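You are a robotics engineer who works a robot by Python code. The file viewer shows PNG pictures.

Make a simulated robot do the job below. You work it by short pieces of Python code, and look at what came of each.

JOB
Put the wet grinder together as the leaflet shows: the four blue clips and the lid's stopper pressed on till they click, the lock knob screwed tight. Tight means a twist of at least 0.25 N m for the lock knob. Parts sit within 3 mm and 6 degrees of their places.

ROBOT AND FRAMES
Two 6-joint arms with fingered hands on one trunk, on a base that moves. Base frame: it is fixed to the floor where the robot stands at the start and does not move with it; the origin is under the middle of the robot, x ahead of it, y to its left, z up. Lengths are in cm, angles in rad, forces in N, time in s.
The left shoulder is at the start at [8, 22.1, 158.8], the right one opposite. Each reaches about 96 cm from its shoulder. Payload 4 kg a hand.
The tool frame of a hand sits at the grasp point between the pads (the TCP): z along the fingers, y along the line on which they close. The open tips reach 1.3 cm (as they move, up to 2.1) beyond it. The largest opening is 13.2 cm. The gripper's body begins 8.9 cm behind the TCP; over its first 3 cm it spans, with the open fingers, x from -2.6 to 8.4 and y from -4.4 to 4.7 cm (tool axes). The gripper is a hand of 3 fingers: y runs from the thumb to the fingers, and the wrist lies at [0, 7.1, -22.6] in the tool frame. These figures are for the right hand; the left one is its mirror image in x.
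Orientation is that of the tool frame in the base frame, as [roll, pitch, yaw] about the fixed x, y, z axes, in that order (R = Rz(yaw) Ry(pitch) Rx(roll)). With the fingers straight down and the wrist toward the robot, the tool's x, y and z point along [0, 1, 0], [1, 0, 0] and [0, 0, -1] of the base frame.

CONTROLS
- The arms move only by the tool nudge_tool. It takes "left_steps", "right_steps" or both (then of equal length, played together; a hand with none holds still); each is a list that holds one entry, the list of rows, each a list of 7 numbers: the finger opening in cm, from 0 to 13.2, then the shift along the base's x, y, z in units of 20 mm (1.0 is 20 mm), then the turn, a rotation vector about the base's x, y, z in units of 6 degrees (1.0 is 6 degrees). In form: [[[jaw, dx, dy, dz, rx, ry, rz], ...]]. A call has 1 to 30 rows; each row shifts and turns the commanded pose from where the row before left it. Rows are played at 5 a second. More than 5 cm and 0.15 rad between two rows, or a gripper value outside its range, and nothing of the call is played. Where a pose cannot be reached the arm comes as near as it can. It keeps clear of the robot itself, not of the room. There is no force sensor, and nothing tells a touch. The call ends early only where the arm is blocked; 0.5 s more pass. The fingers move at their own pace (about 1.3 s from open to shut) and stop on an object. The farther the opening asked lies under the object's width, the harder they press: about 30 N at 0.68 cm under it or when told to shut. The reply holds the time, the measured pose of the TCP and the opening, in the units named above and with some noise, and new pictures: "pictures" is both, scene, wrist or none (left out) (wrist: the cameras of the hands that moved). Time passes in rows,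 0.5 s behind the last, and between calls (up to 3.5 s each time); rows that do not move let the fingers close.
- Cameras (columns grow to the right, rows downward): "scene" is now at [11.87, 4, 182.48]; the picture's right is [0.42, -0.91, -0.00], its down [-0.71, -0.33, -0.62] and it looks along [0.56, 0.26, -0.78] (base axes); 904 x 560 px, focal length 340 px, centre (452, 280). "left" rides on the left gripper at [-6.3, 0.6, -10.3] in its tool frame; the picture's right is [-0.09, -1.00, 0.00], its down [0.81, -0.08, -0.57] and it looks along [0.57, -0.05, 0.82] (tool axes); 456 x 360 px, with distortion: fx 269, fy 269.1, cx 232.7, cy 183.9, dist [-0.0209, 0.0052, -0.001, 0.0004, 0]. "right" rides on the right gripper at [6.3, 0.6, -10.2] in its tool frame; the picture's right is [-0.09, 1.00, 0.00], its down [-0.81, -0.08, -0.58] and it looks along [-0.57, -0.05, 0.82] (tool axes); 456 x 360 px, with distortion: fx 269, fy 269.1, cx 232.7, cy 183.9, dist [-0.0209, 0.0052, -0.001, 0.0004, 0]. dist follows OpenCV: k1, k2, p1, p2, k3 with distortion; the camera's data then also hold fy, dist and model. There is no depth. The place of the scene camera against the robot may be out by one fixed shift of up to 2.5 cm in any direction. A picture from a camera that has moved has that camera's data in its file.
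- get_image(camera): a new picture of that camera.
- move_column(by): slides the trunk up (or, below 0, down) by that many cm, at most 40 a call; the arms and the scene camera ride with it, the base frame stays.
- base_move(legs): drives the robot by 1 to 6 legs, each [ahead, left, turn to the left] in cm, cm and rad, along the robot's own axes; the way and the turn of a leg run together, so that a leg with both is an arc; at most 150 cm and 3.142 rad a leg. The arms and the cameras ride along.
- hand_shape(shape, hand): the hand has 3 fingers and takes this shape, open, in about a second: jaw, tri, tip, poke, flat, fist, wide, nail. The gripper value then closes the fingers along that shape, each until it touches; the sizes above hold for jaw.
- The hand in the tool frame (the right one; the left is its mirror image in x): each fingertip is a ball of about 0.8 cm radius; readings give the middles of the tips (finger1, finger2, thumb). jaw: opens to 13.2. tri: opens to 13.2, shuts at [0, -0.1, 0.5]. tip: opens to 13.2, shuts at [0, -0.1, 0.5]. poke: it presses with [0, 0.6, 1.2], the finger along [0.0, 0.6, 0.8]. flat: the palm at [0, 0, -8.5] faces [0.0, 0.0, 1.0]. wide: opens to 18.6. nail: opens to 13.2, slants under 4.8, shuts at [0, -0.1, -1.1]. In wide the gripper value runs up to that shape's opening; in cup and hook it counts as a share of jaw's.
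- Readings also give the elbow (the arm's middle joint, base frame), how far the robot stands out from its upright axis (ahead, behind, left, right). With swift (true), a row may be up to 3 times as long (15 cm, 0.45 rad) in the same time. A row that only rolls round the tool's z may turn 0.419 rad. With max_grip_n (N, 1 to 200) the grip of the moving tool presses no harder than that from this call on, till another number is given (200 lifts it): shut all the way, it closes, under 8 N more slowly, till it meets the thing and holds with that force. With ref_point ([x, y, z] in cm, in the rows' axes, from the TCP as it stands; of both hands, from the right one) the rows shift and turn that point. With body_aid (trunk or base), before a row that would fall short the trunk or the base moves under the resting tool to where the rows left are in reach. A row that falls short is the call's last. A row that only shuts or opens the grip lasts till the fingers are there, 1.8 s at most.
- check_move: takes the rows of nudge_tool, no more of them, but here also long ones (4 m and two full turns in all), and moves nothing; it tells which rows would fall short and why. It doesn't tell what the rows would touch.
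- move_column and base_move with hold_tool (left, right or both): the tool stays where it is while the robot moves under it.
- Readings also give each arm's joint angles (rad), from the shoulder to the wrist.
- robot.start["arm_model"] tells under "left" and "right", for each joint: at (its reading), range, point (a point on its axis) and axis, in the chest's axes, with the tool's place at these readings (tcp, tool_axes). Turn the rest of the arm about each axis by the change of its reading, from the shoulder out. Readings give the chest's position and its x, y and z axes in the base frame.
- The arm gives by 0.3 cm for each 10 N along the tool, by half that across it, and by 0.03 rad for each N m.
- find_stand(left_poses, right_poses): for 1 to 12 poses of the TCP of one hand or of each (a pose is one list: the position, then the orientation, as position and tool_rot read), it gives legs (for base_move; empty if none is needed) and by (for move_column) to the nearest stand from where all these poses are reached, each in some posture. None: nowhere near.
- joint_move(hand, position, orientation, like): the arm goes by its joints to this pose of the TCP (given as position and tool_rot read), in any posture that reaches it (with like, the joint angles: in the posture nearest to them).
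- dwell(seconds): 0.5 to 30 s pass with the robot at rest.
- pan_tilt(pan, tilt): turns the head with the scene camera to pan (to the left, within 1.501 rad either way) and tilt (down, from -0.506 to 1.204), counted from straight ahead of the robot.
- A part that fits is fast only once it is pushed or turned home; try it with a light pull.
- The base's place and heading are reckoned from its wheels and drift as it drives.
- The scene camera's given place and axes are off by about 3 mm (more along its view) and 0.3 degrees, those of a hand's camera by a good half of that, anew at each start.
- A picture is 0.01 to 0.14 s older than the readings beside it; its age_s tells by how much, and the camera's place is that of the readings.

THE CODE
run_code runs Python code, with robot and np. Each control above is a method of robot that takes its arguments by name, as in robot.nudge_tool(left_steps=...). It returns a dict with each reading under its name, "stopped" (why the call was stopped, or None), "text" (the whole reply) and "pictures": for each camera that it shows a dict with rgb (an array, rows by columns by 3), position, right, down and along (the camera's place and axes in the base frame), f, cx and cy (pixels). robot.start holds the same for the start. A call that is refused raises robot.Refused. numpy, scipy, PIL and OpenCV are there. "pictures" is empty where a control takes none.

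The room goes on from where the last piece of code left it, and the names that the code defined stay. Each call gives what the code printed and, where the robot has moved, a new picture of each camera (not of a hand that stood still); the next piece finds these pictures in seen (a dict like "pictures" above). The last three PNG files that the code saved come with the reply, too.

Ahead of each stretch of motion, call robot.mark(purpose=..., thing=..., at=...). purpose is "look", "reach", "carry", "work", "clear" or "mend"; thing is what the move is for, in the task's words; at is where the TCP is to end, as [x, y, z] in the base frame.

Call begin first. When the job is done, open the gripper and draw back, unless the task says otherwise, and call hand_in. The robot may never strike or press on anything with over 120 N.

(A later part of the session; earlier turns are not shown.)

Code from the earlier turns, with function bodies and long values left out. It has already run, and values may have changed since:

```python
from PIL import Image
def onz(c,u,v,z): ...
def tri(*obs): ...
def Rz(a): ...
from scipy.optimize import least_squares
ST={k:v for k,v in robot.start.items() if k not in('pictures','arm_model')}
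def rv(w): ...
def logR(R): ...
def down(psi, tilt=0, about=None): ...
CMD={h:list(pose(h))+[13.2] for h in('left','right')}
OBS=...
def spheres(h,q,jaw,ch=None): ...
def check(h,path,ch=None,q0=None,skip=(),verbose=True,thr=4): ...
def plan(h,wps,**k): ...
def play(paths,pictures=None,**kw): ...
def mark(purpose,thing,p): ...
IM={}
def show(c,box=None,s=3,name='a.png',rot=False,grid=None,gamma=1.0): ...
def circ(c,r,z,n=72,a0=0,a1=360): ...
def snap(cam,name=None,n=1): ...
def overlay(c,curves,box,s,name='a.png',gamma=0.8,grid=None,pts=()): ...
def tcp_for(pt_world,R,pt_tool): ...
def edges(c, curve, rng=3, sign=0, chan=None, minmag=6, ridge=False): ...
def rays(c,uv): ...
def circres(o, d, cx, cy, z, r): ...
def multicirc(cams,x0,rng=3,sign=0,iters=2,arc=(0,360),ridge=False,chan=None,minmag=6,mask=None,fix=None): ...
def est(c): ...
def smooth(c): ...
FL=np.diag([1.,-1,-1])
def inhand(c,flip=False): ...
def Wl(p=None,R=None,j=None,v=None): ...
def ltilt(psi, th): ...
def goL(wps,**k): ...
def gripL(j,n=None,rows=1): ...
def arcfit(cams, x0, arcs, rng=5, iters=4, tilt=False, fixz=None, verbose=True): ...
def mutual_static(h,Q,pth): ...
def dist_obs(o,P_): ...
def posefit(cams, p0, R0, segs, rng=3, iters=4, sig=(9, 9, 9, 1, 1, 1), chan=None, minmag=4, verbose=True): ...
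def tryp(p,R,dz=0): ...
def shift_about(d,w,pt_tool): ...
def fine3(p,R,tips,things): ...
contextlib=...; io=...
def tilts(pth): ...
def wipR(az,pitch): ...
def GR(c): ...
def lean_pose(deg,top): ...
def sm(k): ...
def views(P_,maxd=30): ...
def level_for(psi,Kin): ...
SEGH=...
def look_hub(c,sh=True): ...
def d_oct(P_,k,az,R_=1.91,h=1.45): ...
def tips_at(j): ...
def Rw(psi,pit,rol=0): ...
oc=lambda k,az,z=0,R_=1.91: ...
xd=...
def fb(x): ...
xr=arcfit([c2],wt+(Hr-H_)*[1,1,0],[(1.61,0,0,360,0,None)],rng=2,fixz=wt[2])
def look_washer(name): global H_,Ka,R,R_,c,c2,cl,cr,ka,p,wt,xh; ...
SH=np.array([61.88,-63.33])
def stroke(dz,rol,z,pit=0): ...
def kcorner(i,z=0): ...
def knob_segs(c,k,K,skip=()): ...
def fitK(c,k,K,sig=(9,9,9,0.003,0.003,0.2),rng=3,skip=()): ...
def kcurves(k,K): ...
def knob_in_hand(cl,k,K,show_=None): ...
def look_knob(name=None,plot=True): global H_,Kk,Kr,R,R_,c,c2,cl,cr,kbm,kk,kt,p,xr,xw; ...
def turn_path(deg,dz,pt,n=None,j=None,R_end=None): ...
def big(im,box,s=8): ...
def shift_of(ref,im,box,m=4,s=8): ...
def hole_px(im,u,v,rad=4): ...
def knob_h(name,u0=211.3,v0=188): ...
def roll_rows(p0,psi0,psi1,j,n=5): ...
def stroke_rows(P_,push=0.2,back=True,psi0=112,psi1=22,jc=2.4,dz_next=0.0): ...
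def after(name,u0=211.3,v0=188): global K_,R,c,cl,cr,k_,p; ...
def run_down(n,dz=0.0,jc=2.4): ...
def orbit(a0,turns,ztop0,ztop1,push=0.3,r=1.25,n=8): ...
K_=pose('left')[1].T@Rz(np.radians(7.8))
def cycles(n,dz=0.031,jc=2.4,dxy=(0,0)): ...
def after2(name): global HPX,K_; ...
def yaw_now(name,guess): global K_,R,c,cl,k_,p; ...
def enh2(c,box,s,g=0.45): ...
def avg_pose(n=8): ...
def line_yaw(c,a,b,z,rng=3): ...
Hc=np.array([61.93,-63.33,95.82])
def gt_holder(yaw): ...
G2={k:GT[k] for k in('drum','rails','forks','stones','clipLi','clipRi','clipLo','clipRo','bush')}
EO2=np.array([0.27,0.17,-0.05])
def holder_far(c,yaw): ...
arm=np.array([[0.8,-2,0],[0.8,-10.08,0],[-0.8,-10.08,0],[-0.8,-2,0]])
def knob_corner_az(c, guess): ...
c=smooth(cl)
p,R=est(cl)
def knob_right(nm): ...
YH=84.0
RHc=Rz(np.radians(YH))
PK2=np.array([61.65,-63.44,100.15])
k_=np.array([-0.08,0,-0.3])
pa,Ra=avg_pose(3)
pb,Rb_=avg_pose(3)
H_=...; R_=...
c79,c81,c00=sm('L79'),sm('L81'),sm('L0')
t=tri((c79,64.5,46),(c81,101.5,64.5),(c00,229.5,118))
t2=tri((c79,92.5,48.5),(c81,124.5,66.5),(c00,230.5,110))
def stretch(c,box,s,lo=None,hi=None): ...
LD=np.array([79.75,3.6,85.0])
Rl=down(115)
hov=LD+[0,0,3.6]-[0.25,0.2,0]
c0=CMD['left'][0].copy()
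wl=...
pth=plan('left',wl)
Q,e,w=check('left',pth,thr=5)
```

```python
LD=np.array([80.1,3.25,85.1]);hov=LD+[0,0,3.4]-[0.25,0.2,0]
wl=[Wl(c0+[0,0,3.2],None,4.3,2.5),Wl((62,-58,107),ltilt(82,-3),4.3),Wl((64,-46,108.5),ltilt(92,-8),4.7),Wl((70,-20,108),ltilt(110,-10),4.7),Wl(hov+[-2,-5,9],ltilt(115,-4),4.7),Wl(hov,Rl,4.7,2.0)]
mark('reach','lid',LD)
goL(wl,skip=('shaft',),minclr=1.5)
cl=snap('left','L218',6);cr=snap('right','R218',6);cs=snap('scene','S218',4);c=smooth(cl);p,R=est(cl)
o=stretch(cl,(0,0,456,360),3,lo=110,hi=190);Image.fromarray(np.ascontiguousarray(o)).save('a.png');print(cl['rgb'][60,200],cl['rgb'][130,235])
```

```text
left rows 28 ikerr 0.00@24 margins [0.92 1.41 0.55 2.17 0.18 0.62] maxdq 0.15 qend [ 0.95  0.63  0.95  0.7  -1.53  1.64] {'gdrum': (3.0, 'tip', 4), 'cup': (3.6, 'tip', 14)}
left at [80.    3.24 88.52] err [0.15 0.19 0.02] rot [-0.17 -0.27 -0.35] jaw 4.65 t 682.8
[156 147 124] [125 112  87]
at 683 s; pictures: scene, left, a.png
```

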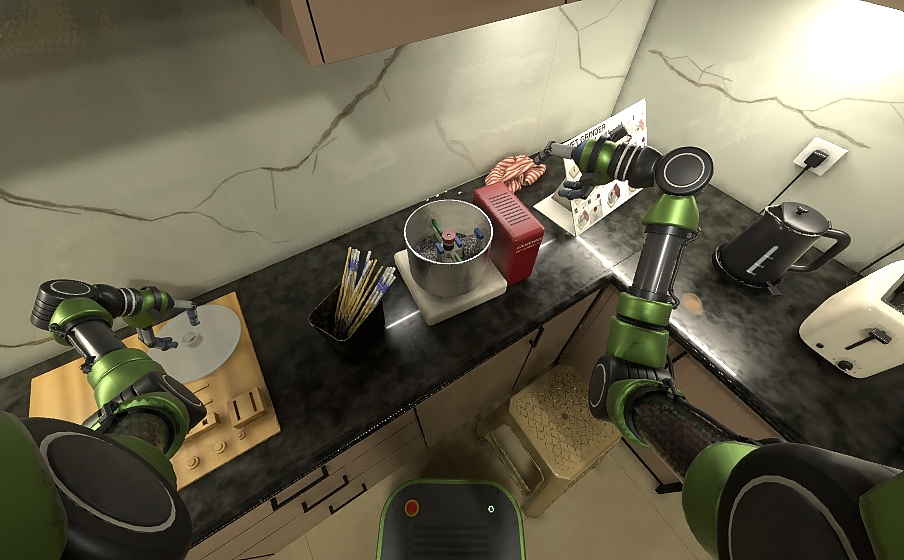

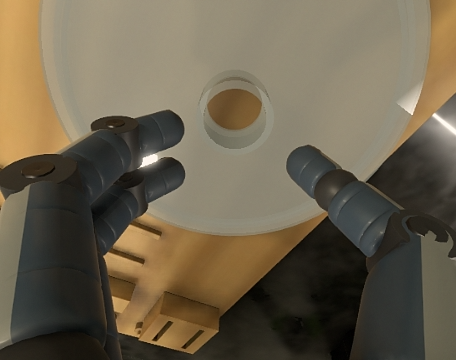

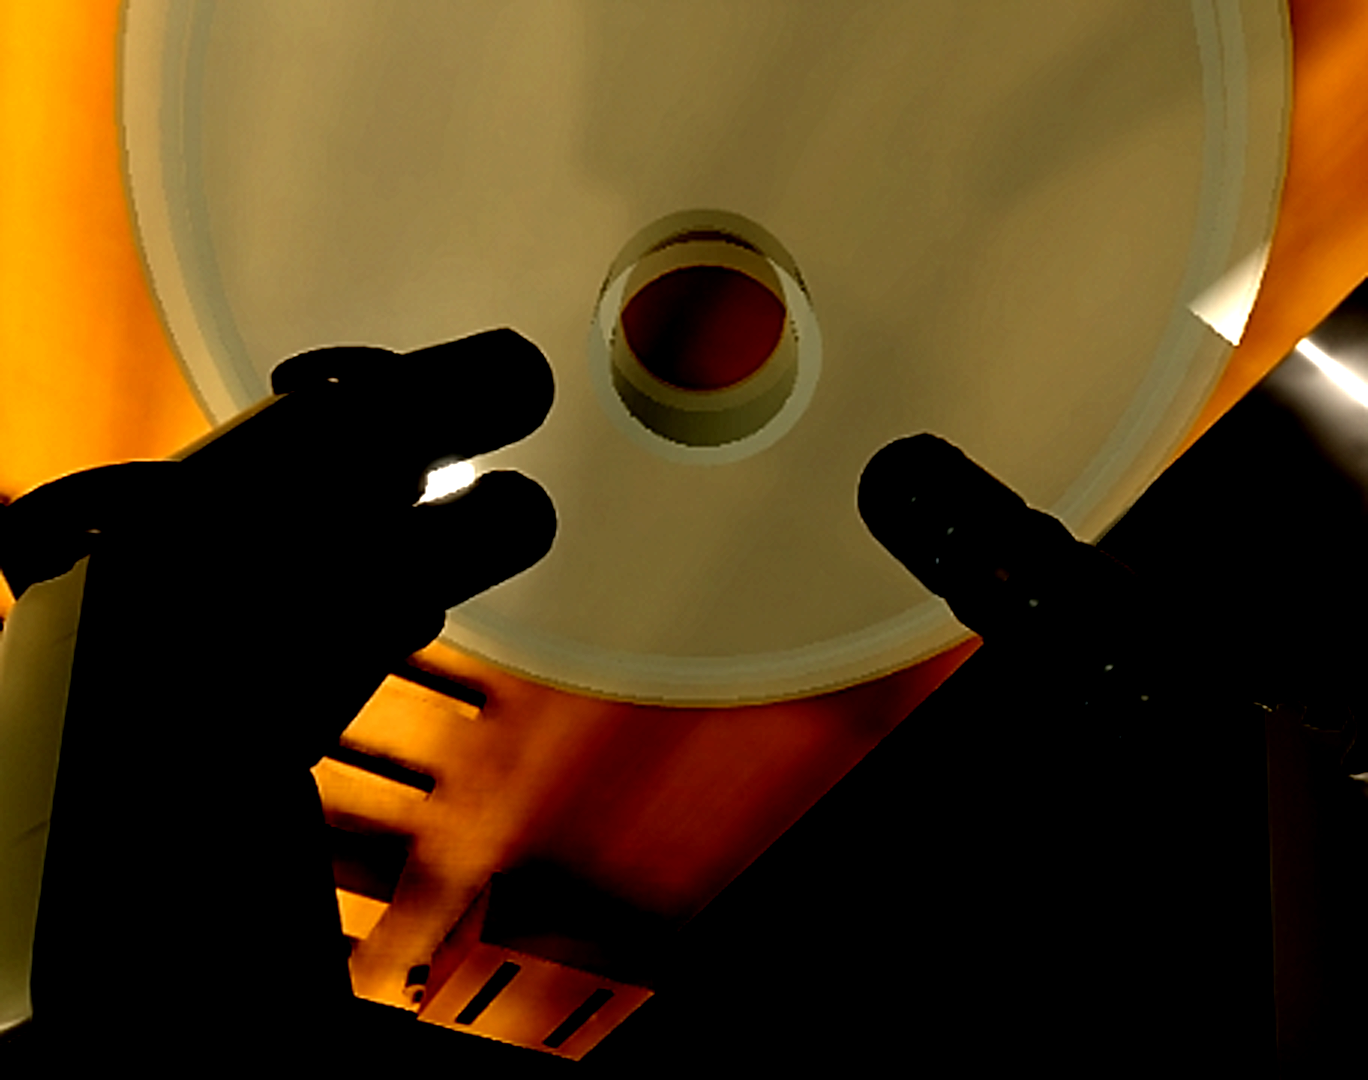

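```python
cH=c
print(tri((c79,64.5,46),(c81,101.5,64.5),(cH,234.3,116.5)),tri((c79,92.5,48.5),(c81,124.5,66.5),(cH,234.3,104)))
t=tri((c79,64.5,46),(c81,101.5,64.5),(cH,234.3,116.5))[0]
BCH=(-1,0,1.5)
for zt in(84.6,84.9,85.2):
    with contextlib.redirect_stdout(io.StringIO()):
        xi=multicirc([cH],np.r_[onz(cH,234.3,116.5,zt),1.65],rng=2,fix={2:zt},minmag=1.5,iters=3);xo=multicirc([cH],np.r_[xi[:3],2.0],rng=2,fix={2:zt},minmag=1,iters=3,arc=(100,310))
        xa=multicirc([c79],np.r_[onz(c79,64.5,46,zt),1.65],rng=2,fix={2:zt},minmag=1,iters=3,chan=(1,0,0))
    # plate: same axis, free height and radius
    uv=edges(cH,circ(xi,11.3,zt-2.2,180),6,0,BCH,5);o,d=rays(cH,uv);s=least_squares(lambda x:circres(o,d,xi[0],xi[1],x[0],x[1]),[zt-2.2,11.3],loss='soft_l1',f_scale=0.3)
    print(zt,'inner',xi,'outer',xo,'L79',xa,'plate',s.x,len(uv),np.median(np.abs(s.fun)))
    uv=edges(cH,circ(xi,1.65,zt-2.4,90),2,0,None,2);o,d=rays(cH,uv);s=least_squares(lambda x:circres(o,d,xi[0],xi[1],x[0],xi[3]),[zt-2.4],loss='soft_l1',f_scale=0.3);print('  hole foot z',s.x)
```

```text
(array([80.72,  3.37, 84.54]), [0.12, 0.23, 0.24]) (array([80.62,  3.4 , 82.07]), [0.05, 0.12, 0.13])
84.6 inner [80.54  3.51 84.6   1.74] outer [85.24 -0.21 84.6   7.6 ] L79 [80.98  3.46 84.6   1.74] plate [82.12 11.52] 100 0.12646737225670723
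  hole foot z [81.87]
84.9 inner [80.64  3.57 84.9   1.7 ] outer [80.64  3.59 84.9   2.12] L79 [80.57  3.46 84.9   1.71] plate [82.47 11.28] 101 0.12068956474713775
  hole foot z [82.23]
85.2 inner [80.74  3.64 85.2   1.67] outer [80.75  3.65 85.2   2.07] L79 [80.16  3.45 85.2   1.67] plate [82.79 11.07] 73 0.11772046587632119
  hole foot z [82.58]
at 683 s; pictures: none, as the robot has not moved
```

```python
LD=np.array([80.63,3.57,84.87]);NR,NI,LZ,LR=2.1,1.7,2.42,11.3
d=(LD-p)@R-np.array([-0.06,0.08,-0.45]);c0=CMD['left'][0].copy();tgt=c0+R@d+[0,0,0.03]
goL([Wl(tgt+[0,0,2.2],None,None,1.2),Wl(tgt,None,None,0.9)],minclr=0.5)
cl=snap('left','L219',6);c=smooth(cl);p,R=est(cl)
def fit_lid(c,x0,tilt=False,az=25,rng=3):
    return arcfit([c],x0,[(NI,0,0,360,0,None),(LR,-LZ,az+140,az+215,0,BCH),(LR,-LZ,az+40,az+80,0,BCH),(LR,-LZ,az-80,az-40,0,BCH)],rng=rng,tilt=tilt)
xl=fit_lid(c,LD);print('neck in tool',(xl[:3]-p)@R,cl['tips'])
overlay(c,[circ(xl,NI,xl[2]),circ(xl,NR,xl[2]),circ(xl,NR,xl[2]-LZ),circ(xl,LR,xl[2]-LZ,180),circ(xl,10.65,xl[2]-LZ-0.9,180),circ(xl,10.35,xl[2]-LZ-0.9,180)],None,3,'a.png',gamma=1.0);
```

```text
left rows 7 ikerr 0.00@3 margins [0.93 1.47 0.68 2.15 0.5  1.36] maxdq 0.06 qend [ 0.94  0.7   0.72  0.71 -1.39  1.54] {'counter': (2.2, 'tip', 6)}
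left at [80.6   3.51 84.31] err [ 0.14  0.28 -0.13] rot [-0.17 -0.27 -0.35] jaw 4.65 t 684.7
arcfit [80.51  3.62 84.9 ] tilt [ 0. -0.] [89, 18] med 0.20
neck in tool [ 0.02  0.12 -0.61] [[-1.1   3.1   0.56]
 [ 1.26  3.11  0.56]
 [-0.05 -3.33  0.46]]
at 685 s; pictures: scene, left, a.png
```

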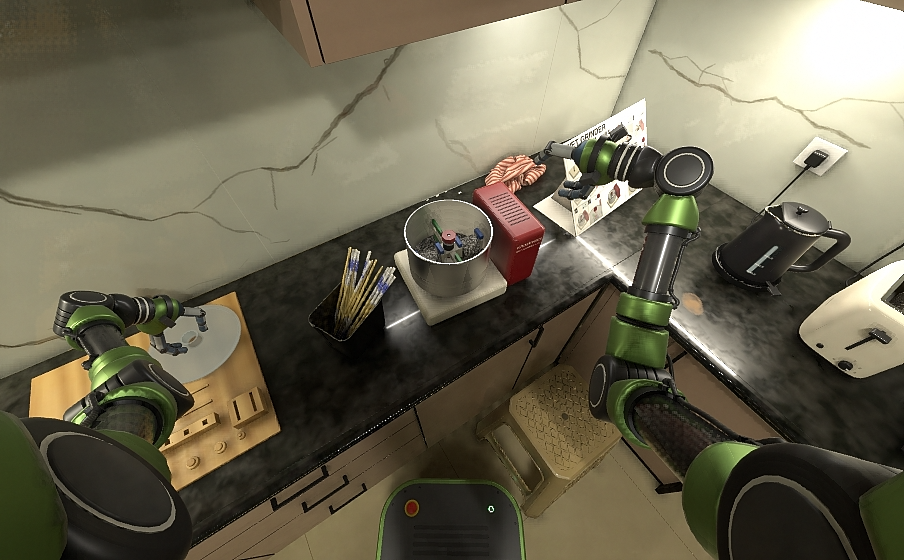

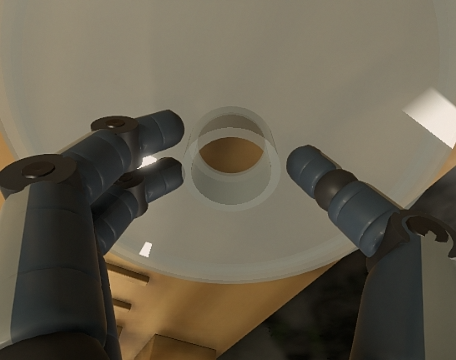

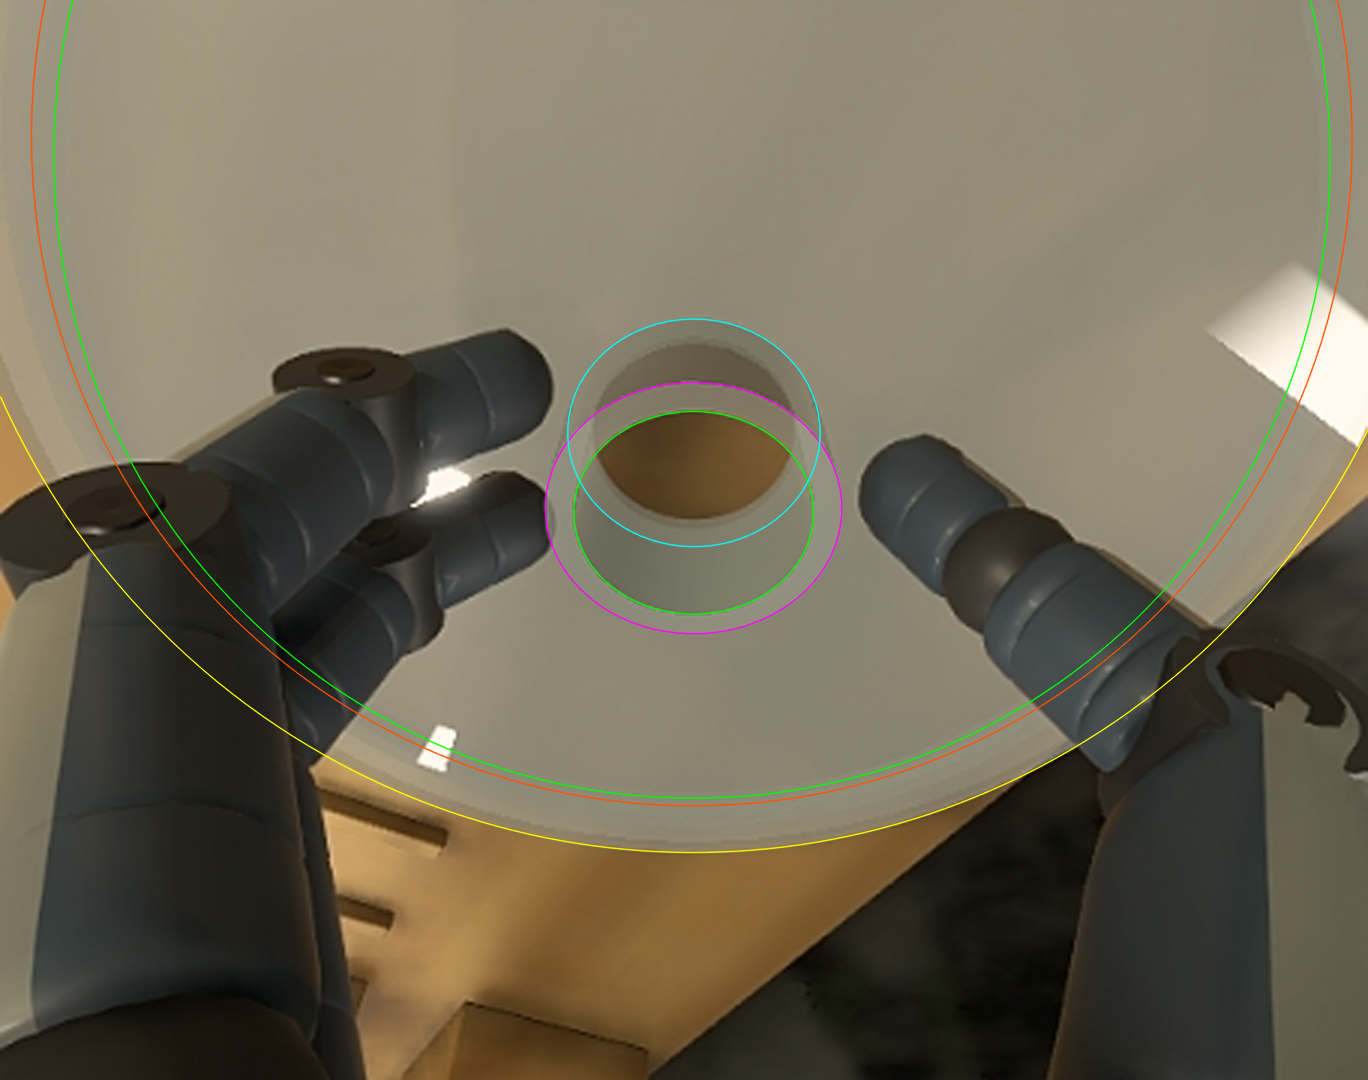

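```python
gripL(3.0,20)
mark('carry','lid',np.r_[SH,104.6])
c0=CMD['left'][0].copy()
goL([Wl(c0+[0,0,1.0],None,None,0.8),Wl(c0+[0,0,3.6],None,None,1.5)],minclr=0.5)
cl=snap('left','L220',6);ci=inhand(cl,True);print(cl['tips'])
ARL=[(NI,0,0,360,0,None),(NI,-LZ-0.22,-50,50,0,None),(LR,-LZ,-18,28,0,BCH),(LR,-LZ,-82,-66,0,BCH),(LR,-LZ,66,85,0,BCH)]
xh=arcfit([ci],FL@np.array([0,0.1,-0.6]),ARL,rng=4,tilt=True)
def lid_curves(x):
    Rt=rv([x[3],x[4],0]);return [circ((0,0),r_,z_,180)@Rt.T+x[:3] for r_,z_ in((NI,0),(NR,0),(NI,-LZ-0.22),(LR,-LZ),(10.65,-LZ-0.9))]
overlay(ci,lid_curves(xh),None,3,'a.png',gamma=1.0);
```

```text
grip 3.68 [[-1.21, 2.49, 0.43], [1.17, 2.57, 0.5], [0.03, -2.37, 0.35]] None t 685.8
left rows 6 ikerr 0.00@5 margins [0.93 1.47 0.69 2.16 0.51 1.38] maxdq 0.05 qend [ 0.94  0.66  0.89  0.7  -1.49  1.62] {'counter': (2.4, 'tip', 0)}
left at [80.61  3.4  87.84] err [ 0.15  0.17 -0.2 ] rot [-0.17 -0.27 -0.35] jaw 3.67 t 687.4
[[-1.21  2.49  0.43]
 [ 1.17  2.57  0.5 ]
 [ 0.03 -2.37  0.35]]
arcfit [-0.   -0.18  0.77] tilt [0.59 0.43] [87, 25, 11, 4] med 0.20
at 687 s; pictures: scene, left, a.png
```

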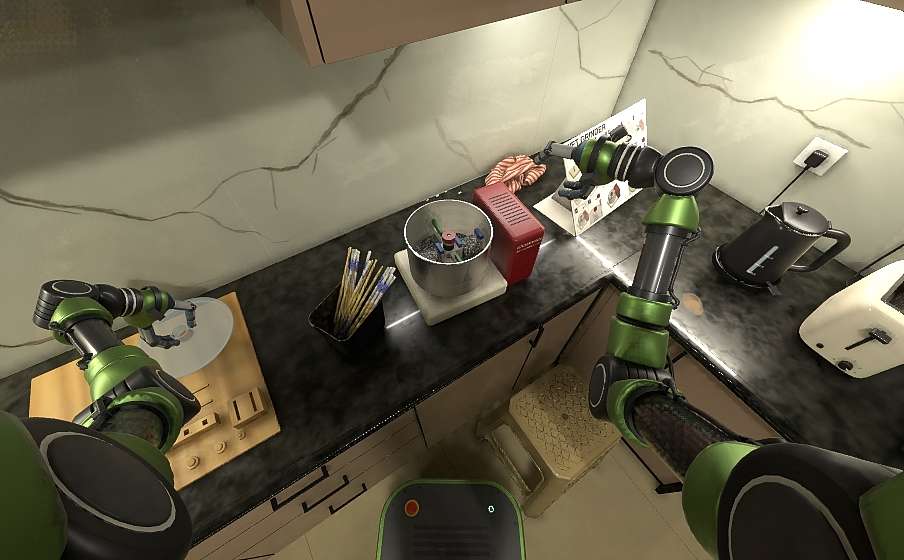

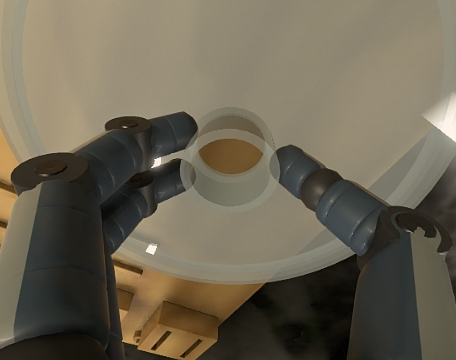

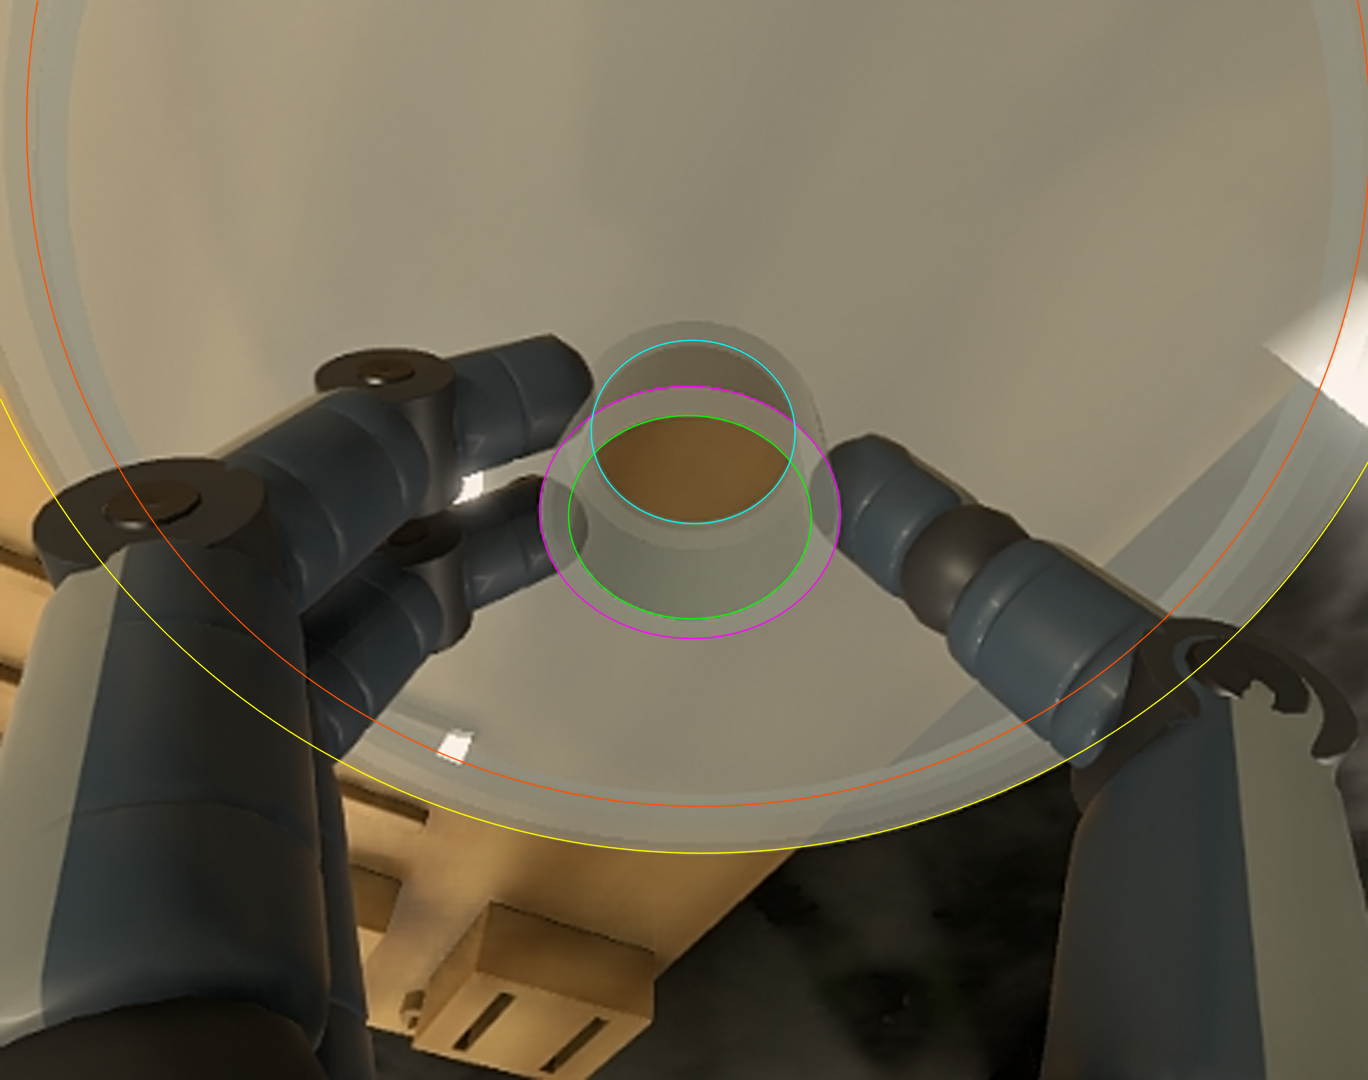

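```python
kl=FL@xh[:3];Kl=FL@rv([xh[3],xh[4],0])
c2=sm('R218');xr0=arcfit([c2],np.r_[61.8,-63.25,102.4],[(11.05,0,-20,130,0,None),(10.8,0,160,300,0,None)],rng=3)
xs0=onz(c2,213.1+0,187.3,100.42);print('knob hole (right cam)',xs0,hole_px(c2['rgb'],213.1,187.3))
cN=sm('L217');xn=arcfit([cN],np.r_[61.85,-63.3,102.4],[(10.8,0,135,200,0,None)],rng=4,fixz=102.4)
cFar=sm('L214');xf=arcfit([cFar],np.r_[61.85,-63.3,102.4],[(10.8,0,-40,30,0,None),(11.05,0,-40,30,0,None)],rng=4,fixz=102.4)
Image.fromarray(np.vstack([overlay(c2,[circ(xr0,11.05,xr0[2],180),circ(xr0,10.8,xr0[2],180)],(150,100,290,275),5,None,gamma=0.8)[:, :700],overlay(cFar,[circ(xf,11.05,102.4,180),circ(xf,10.8,102.4,180)],(53,40,403,140),2,None,gamma=0.8)])).save('a.png')
Rg=level_for(92,Kl);hov=tcp_for(np.r_[SH,102.4+1.0+3.32],Rg,kl)-[0.2,0.15,-0.15];c0=CMD['left'][0].copy()
wl=[Wl(c0+[-3,-2,10],ltilt(115,-3)),Wl((72,-10,109),ltilt(113,-7)),Wl((65,-44,109),ltilt(100,-5)),Wl(hov+[0.3,2.5,2.4],Rg),Wl(hov,Rg,None,1.3)]
pth=plan('left',wl,v=3.4);Q,e,w=check('left',pth,thr=5);print(mutual_static('left',Q,pth),tilts(pth))
rim=np.vstack([circ((0,0),11.3,-LZ-0.2,48),circ((0,0),10.7,-3.35,48)])@Kl.T+kl
Pw=np.vstack([p_+rim@R_.T for p_,R_,j in pth]);print({n:round(float(dist_obs(o,Pw).min()),1) for n,o in OBS.items() if dist_obs(o,Pw).min()<6})
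Sr=spheres('right',np.array(ST['right_joint angles']),7,None);print('lid to right arm',min((np.linalg.norm(Pw-s_[1],axis=1)-s_[2]).min() for s_ in Sr))
```

```text
arcfit [ 61.82 -63.14 102.29] tilt [0. 0.] [37, 30] med 0.16
knob hole (right cam) [ 61.91 -63.27 100.42] [214.04 187.51]
arcfit [ 62.07 -63.03 102.4 ] tilt [-0. -0.] [15] med 0.77
arcfit [ 61.8  -63.29 102.4 ] tilt [0. 0.] [10, 8] med 0.17
left rows 29 ikerr 0.00@27 margins [0.93 1.4  0.58 2.16 0.09 0.47] maxdq 0.15 qend [-0.25  0.76  1.23  0.42 -1.44  2.52] {'cabR': (3.4, 'wrist', 20), 'gdrum': (4.9, 'tip', 22), 'shaft': (4.9, 'tip', 28)}
(np.float64(13.0), 'palm', 'tip', 28) [0. 2. 5. 7. 6. 6. 5. 3. 1. 1.]
{'counter': 5.1, 'wall': 4.5, 'cup': 2.7, 'motor': 2.7, 'gdrum': 1.0}
lid to right arm 17.767776141350364
at 687 s; pictures: a.png
```

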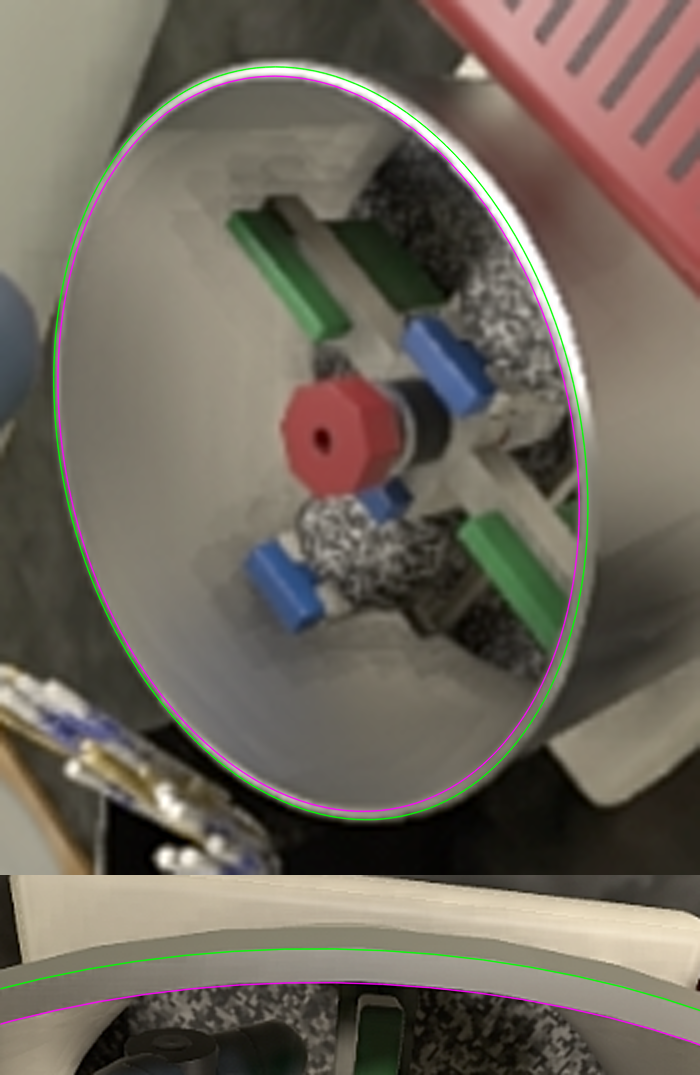

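```python
wl=[Wl(c0+[-2.5,-1.5,10],ltilt(120,-3)),Wl((73,-10,109),ltilt(122,-7)),Wl((65,-44,109),ltilt(103,-5)),Wl(hov+[0.3,2.5,2.4],Rg),Wl(hov,Rg,None,1.3)]
goL(wl,v=3.4,minclr=1.5)
cl=snap('left','L221',6);cr=snap('right','R221',6);c=smooth(cl);c2=smooth(cr);p,R=est(cl);ci=inhand(cl,True)
ARL2=[(NI,0,0,360,0,None),(NI,-LZ-0.22,-50,50,0,None),(LR,-LZ,-18,28,0,None),(LR,-LZ,-82,-66,0,None),(LR,-LZ,66,85,0,None)]
xh=arcfit([ci],xh[:3],ARL2,rng=3,tilt=True)
overlay(ci,lid_curves(xh),None,3,'a.png',gamma=1.0);show(cr,(130,90,300,285),6,'b.png',gamma=0.9);
```

```text
left rows 29 ikerr 0.00@27 margins [0.93 1.4  0.58 2.17 0.16 0.45] maxdq 0.15 qend [-0.25  0.76  1.23  0.42 -1.44  2.52] {'cabR': (3.4, 'wrist', 21)}
left at [ 61.84 -63.43 106.17] err [0.16 0.21 0.08] rot [ 0.07  0.03 -0.27] jaw 3.67 t 694.5
arcfit [-0.04 -0.13  0.75] tilt [ 0.43 -0.43] [84, 25, 11, 4] med 0.25
at 695 s; pictures: scene, left, a.png, b.png
```

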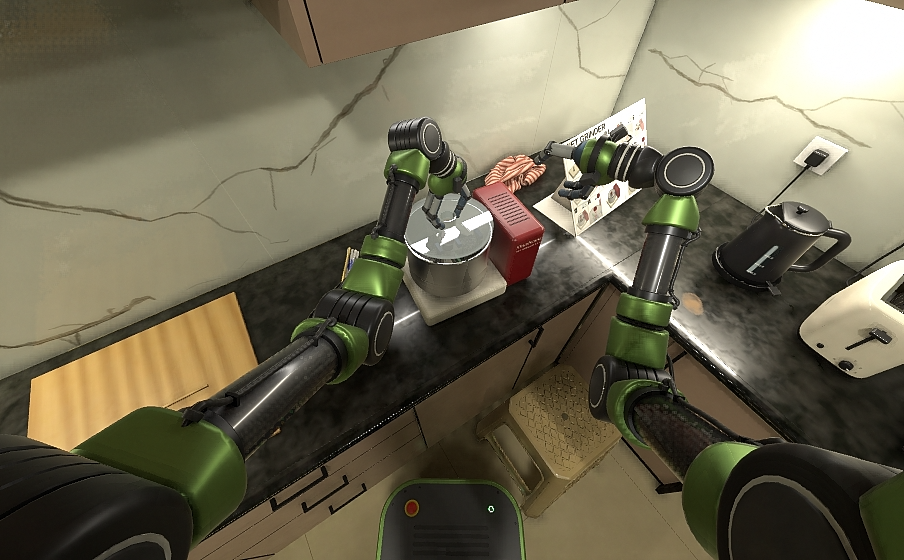

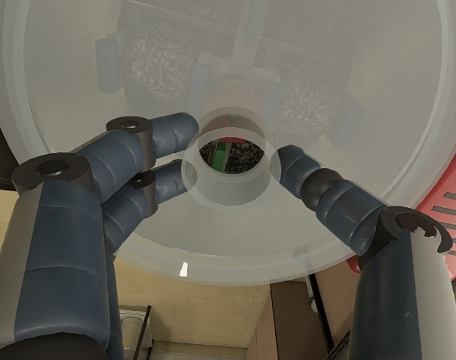

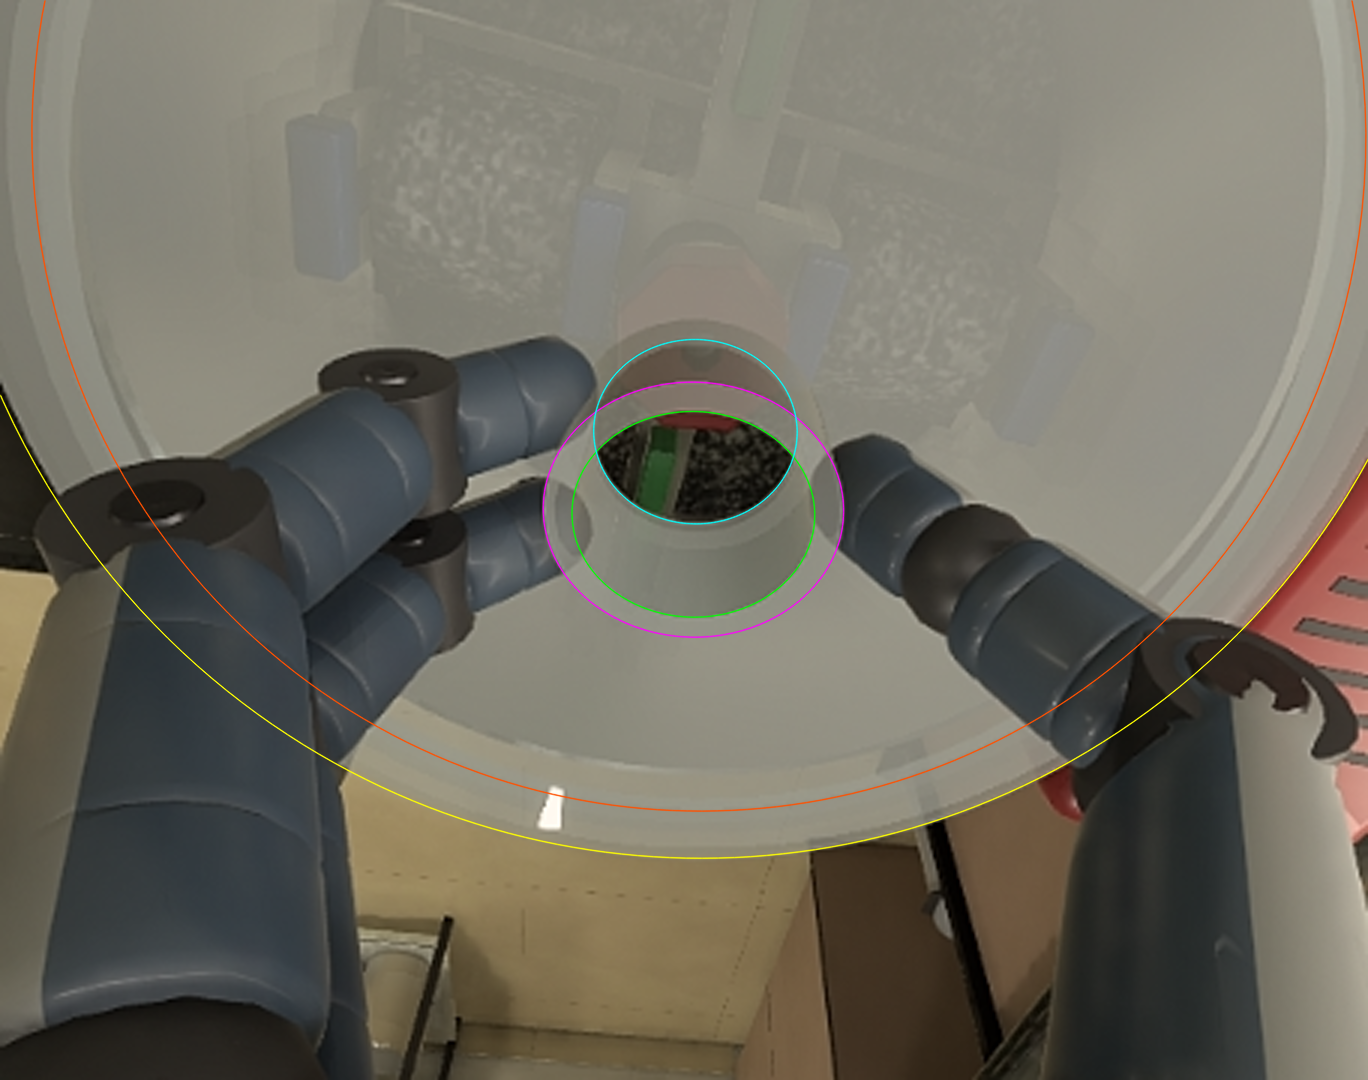

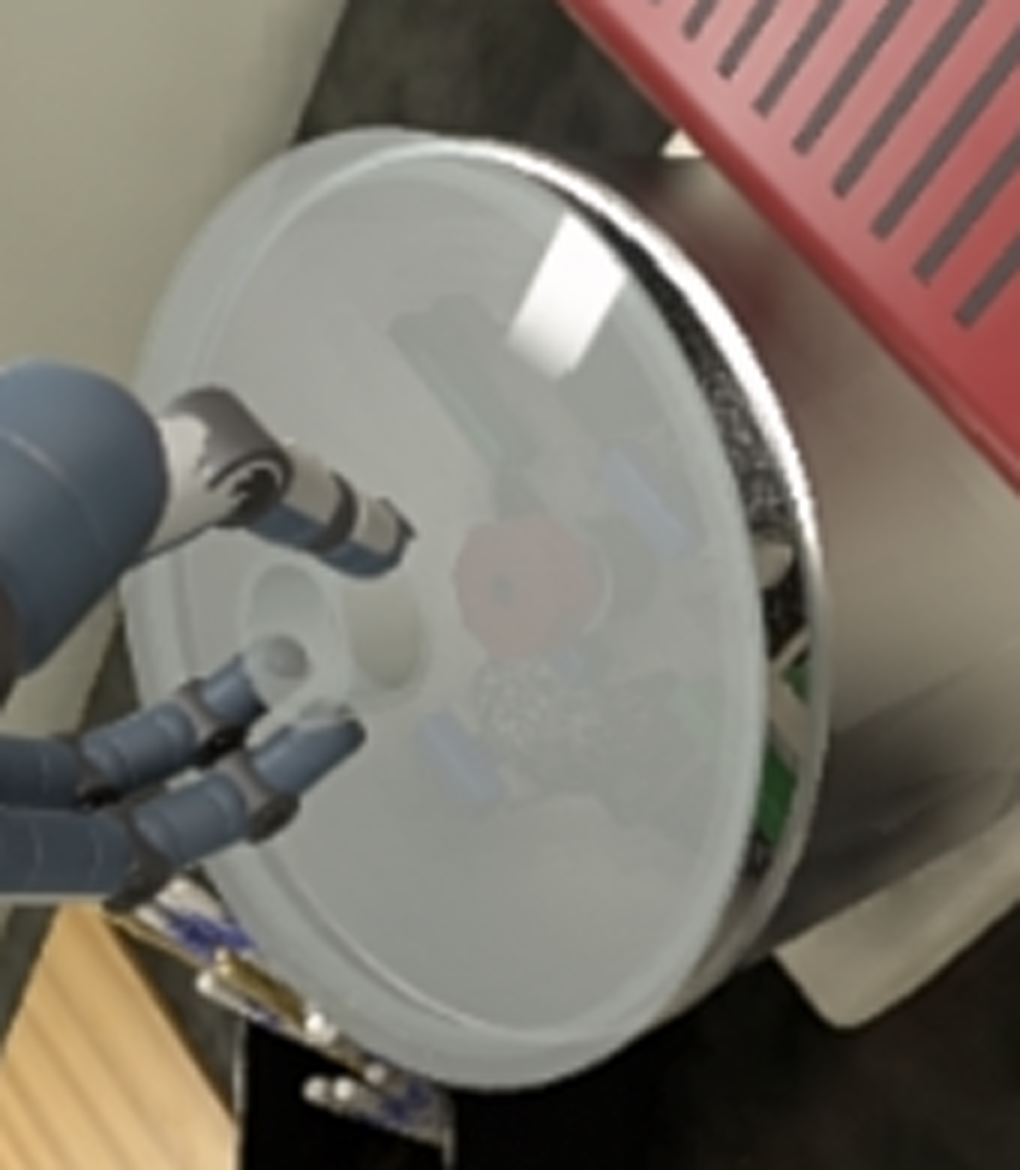

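```python
def look_lid(plot=True):
    global kl,Kl,lt,xd,xr,xd2
    kl=FL@xh[:3];Kl=FL@rv([xh[3],xh[4],0]);lt=p+R@kl;lb=lt+R@Kl@[0,0,-3.32]
    cm=dict(c);cm['rgb']=np.clip((c['rgb'].astype(np.float32)-110)*4,0,255).astype(np.uint8)
    xd=arcfit([cm],np.r_[61.85,-63.3,102.4],[(10.8,0,62,95,0,None),(11.05,0,62,95,0,None),(10.8,0,-98,-55,0,None),(11.05,0,-98,-55,0,None),(11.05,0,165,205,0,None)],rng=2,fixz=102.4)
    print('lid top',lt,'lip-rim',lb-xd[:3],'normal',(R@Kl)[:,2],'err',p-CMD['left'][0])
    xr=arcfit([c2],lt+[0,0.1,0],[(LR,-LZ,-30,30,0,None),(LR,-LZ-0.25,215,290,0,None),(LR,-LZ,60,160,0,None)],rng=2,tilt=True)
    xd2=arcfit([c2],np.r_[61.82,-63.14,102.3],[(11.05,0,190,300,0,None),(10.8,0,200,290,0,None)],rng=1.5,fixz=102.3);print('right: lid-rim',xr[:3]-xd2[:3])
    if plot:
        overlay(cm,[circ(xd,10.8,102.4,180),circ(xd,11.05,102.4,180),circ(xd,0.42,100.42)],None,3,'a.png',gamma=1.0)
        overlay(c2,lid_curves(xr)[3:4]+[circ(xd2,11.05,102.3,180),circ(xd2,10.8,102.3,180)],(130,90,300,285),6,'b.png',gamma=0.9)
look_lid()
```

```text
arcfit [ 62.02 -63.35 102.4 ] tilt [ 0. -0.] [5, 5, 10, 5, 4] med 0.51
lid top [ 61.87 -63.26 106.84] lip-rim [-0.21  0.1   1.12] normal [ 0.02 -0.    1.  ] err [ 0.15  0.27 -0.  ]
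arcfit [ 61.96 -63.07 106.83] tilt [0.27 1.24] [11, 17, 21] med 0.16
arcfit [ 61.88 -63.12 102.3 ] tilt [-0. -0.] [14, 19] med 0.33
right: lid-rim [0.09 0.04 4.53]
at 695 s; pictures: a.png, b.png
```

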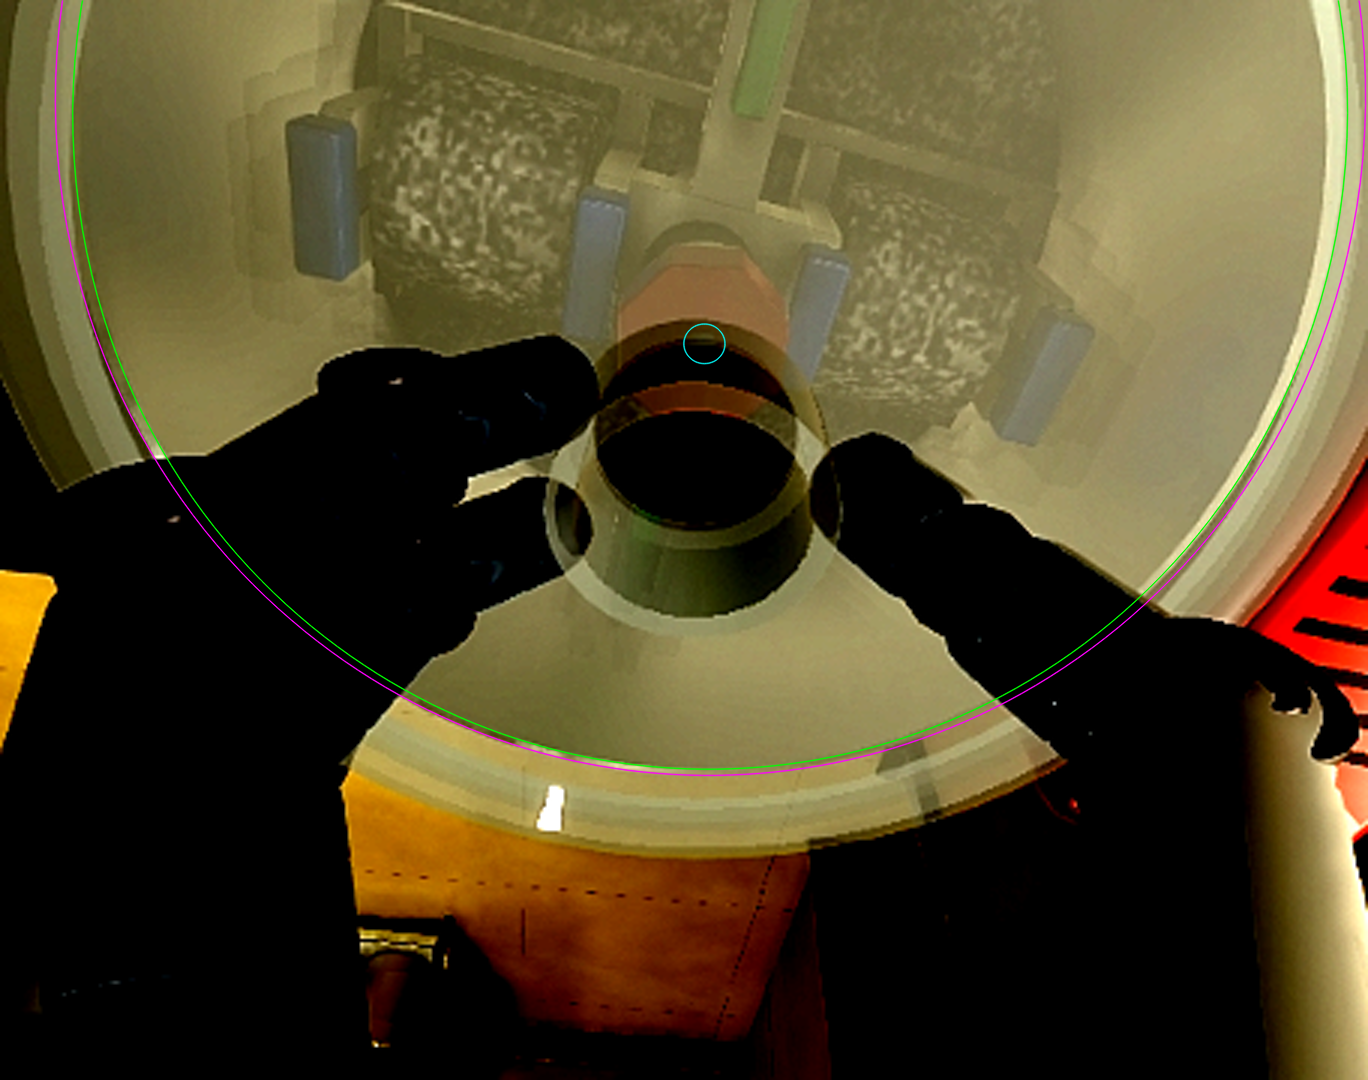

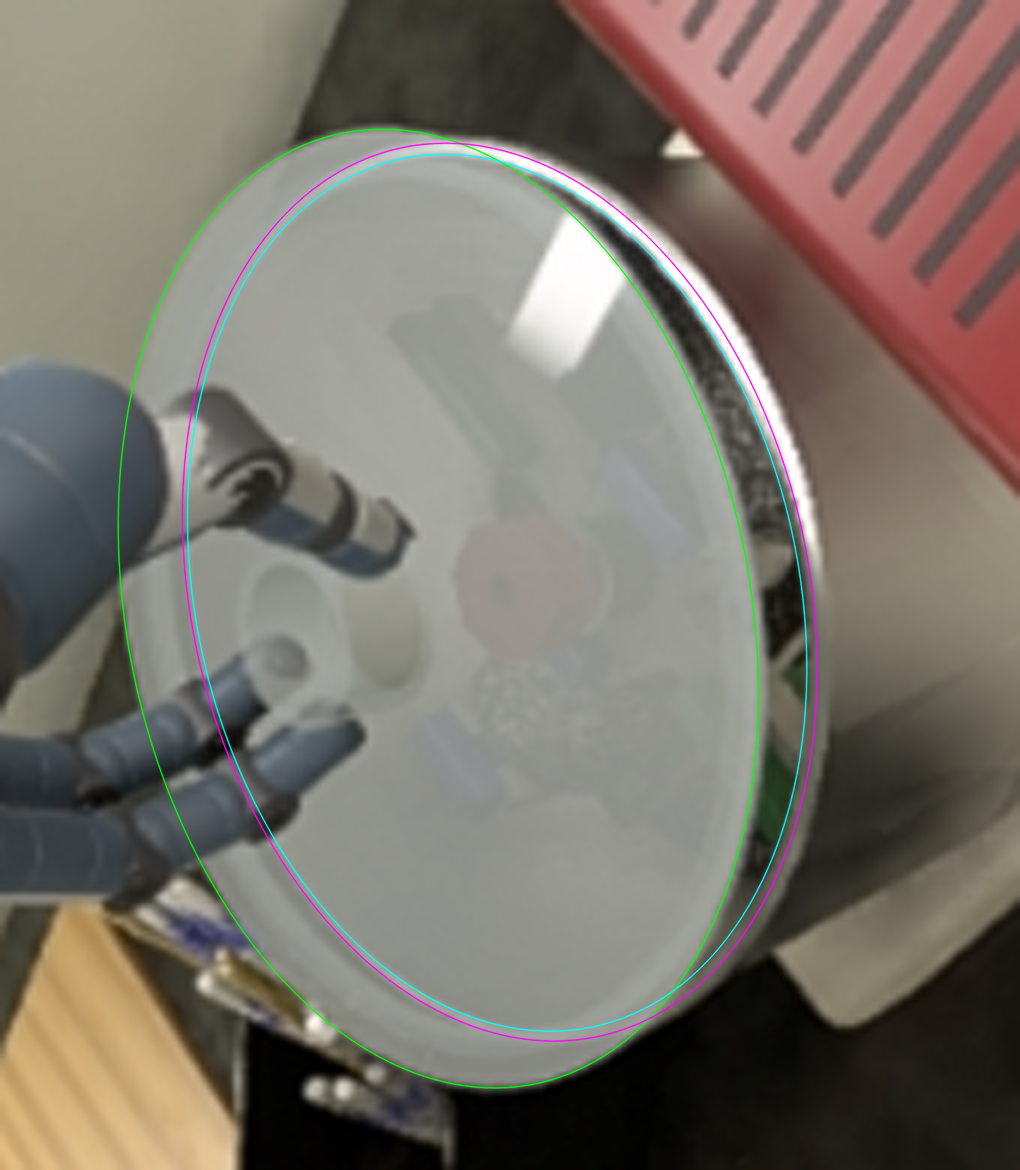

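```python
pn,Rn_=shift_about(np.array([-0.01,-0.06,0]),np.radians([-0.1,-1.1,0]),kl+Kl@[0,0,-3.3])
goL([Wl(pn-[0,0,0.7],Rn_,None,0.7),Wl(pn-[0,0,1.85],Rn_,None,0.45)],minclr=1.5)
cl=snap('left','L222',6);cr=snap('right','R222',6);c=smooth(cl);c2=smooth(cr);p,R=est(cl);ci=inhand(cl,True)
xh=arcfit([ci],xh[:3],ARL2,rng=3,tilt=True);look_lid()
Image.fromarray(np.hstack([show(cr,(140,95,295,280),5,None,gamma=0.9),overlay(c2,lid_curves(xr)[3:4],(140,95,295,280),5,None,gamma=0.9)])).save('b.png')
```

```text
left rows 7 ikerr 0.00@0 margins [1.61 1.41 1.2  2.44 0.56 0.48] maxdq 0.01 qend [-0.25  0.73  1.24  0.41 -1.41  2.5 ] {'shaft': (3.1, 'tip', 6)}
left at [ 61.76 -63.45 104.29] err [0.14 0.25 0.05] rot [ 0.05 -0.25 -0.27] jaw 3.64 t 696.4
arcfit [-0.05 -0.12  0.75] tilt [ 0.33 -0.44] [84, 25, 11, 4] med 0.21
arcfit [ 61.81 -63.41 102.4 ] tilt [-0.  0.] [3, 5, 4, 10] med 0.29
lid top [ 61.81 -63.31 105.07] lip-rim [ 0.02  0.11 -0.65] normal [-0.01 -0.    1.  ] err [0.16 0.28 0.07]
arcfit [ 61.82 -63.14 104.95] tilt [ 0.23 -0.36] [15, 18, 22] med 0.14
arcfit [ 61.65 -63.5  102.3 ] tilt [ 0. -0.] [27, 20] med 0.88
right: lid-rim [0.17 0.36 2.65]
at 696 s; pictures: scene, left, a.png, b.png
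```

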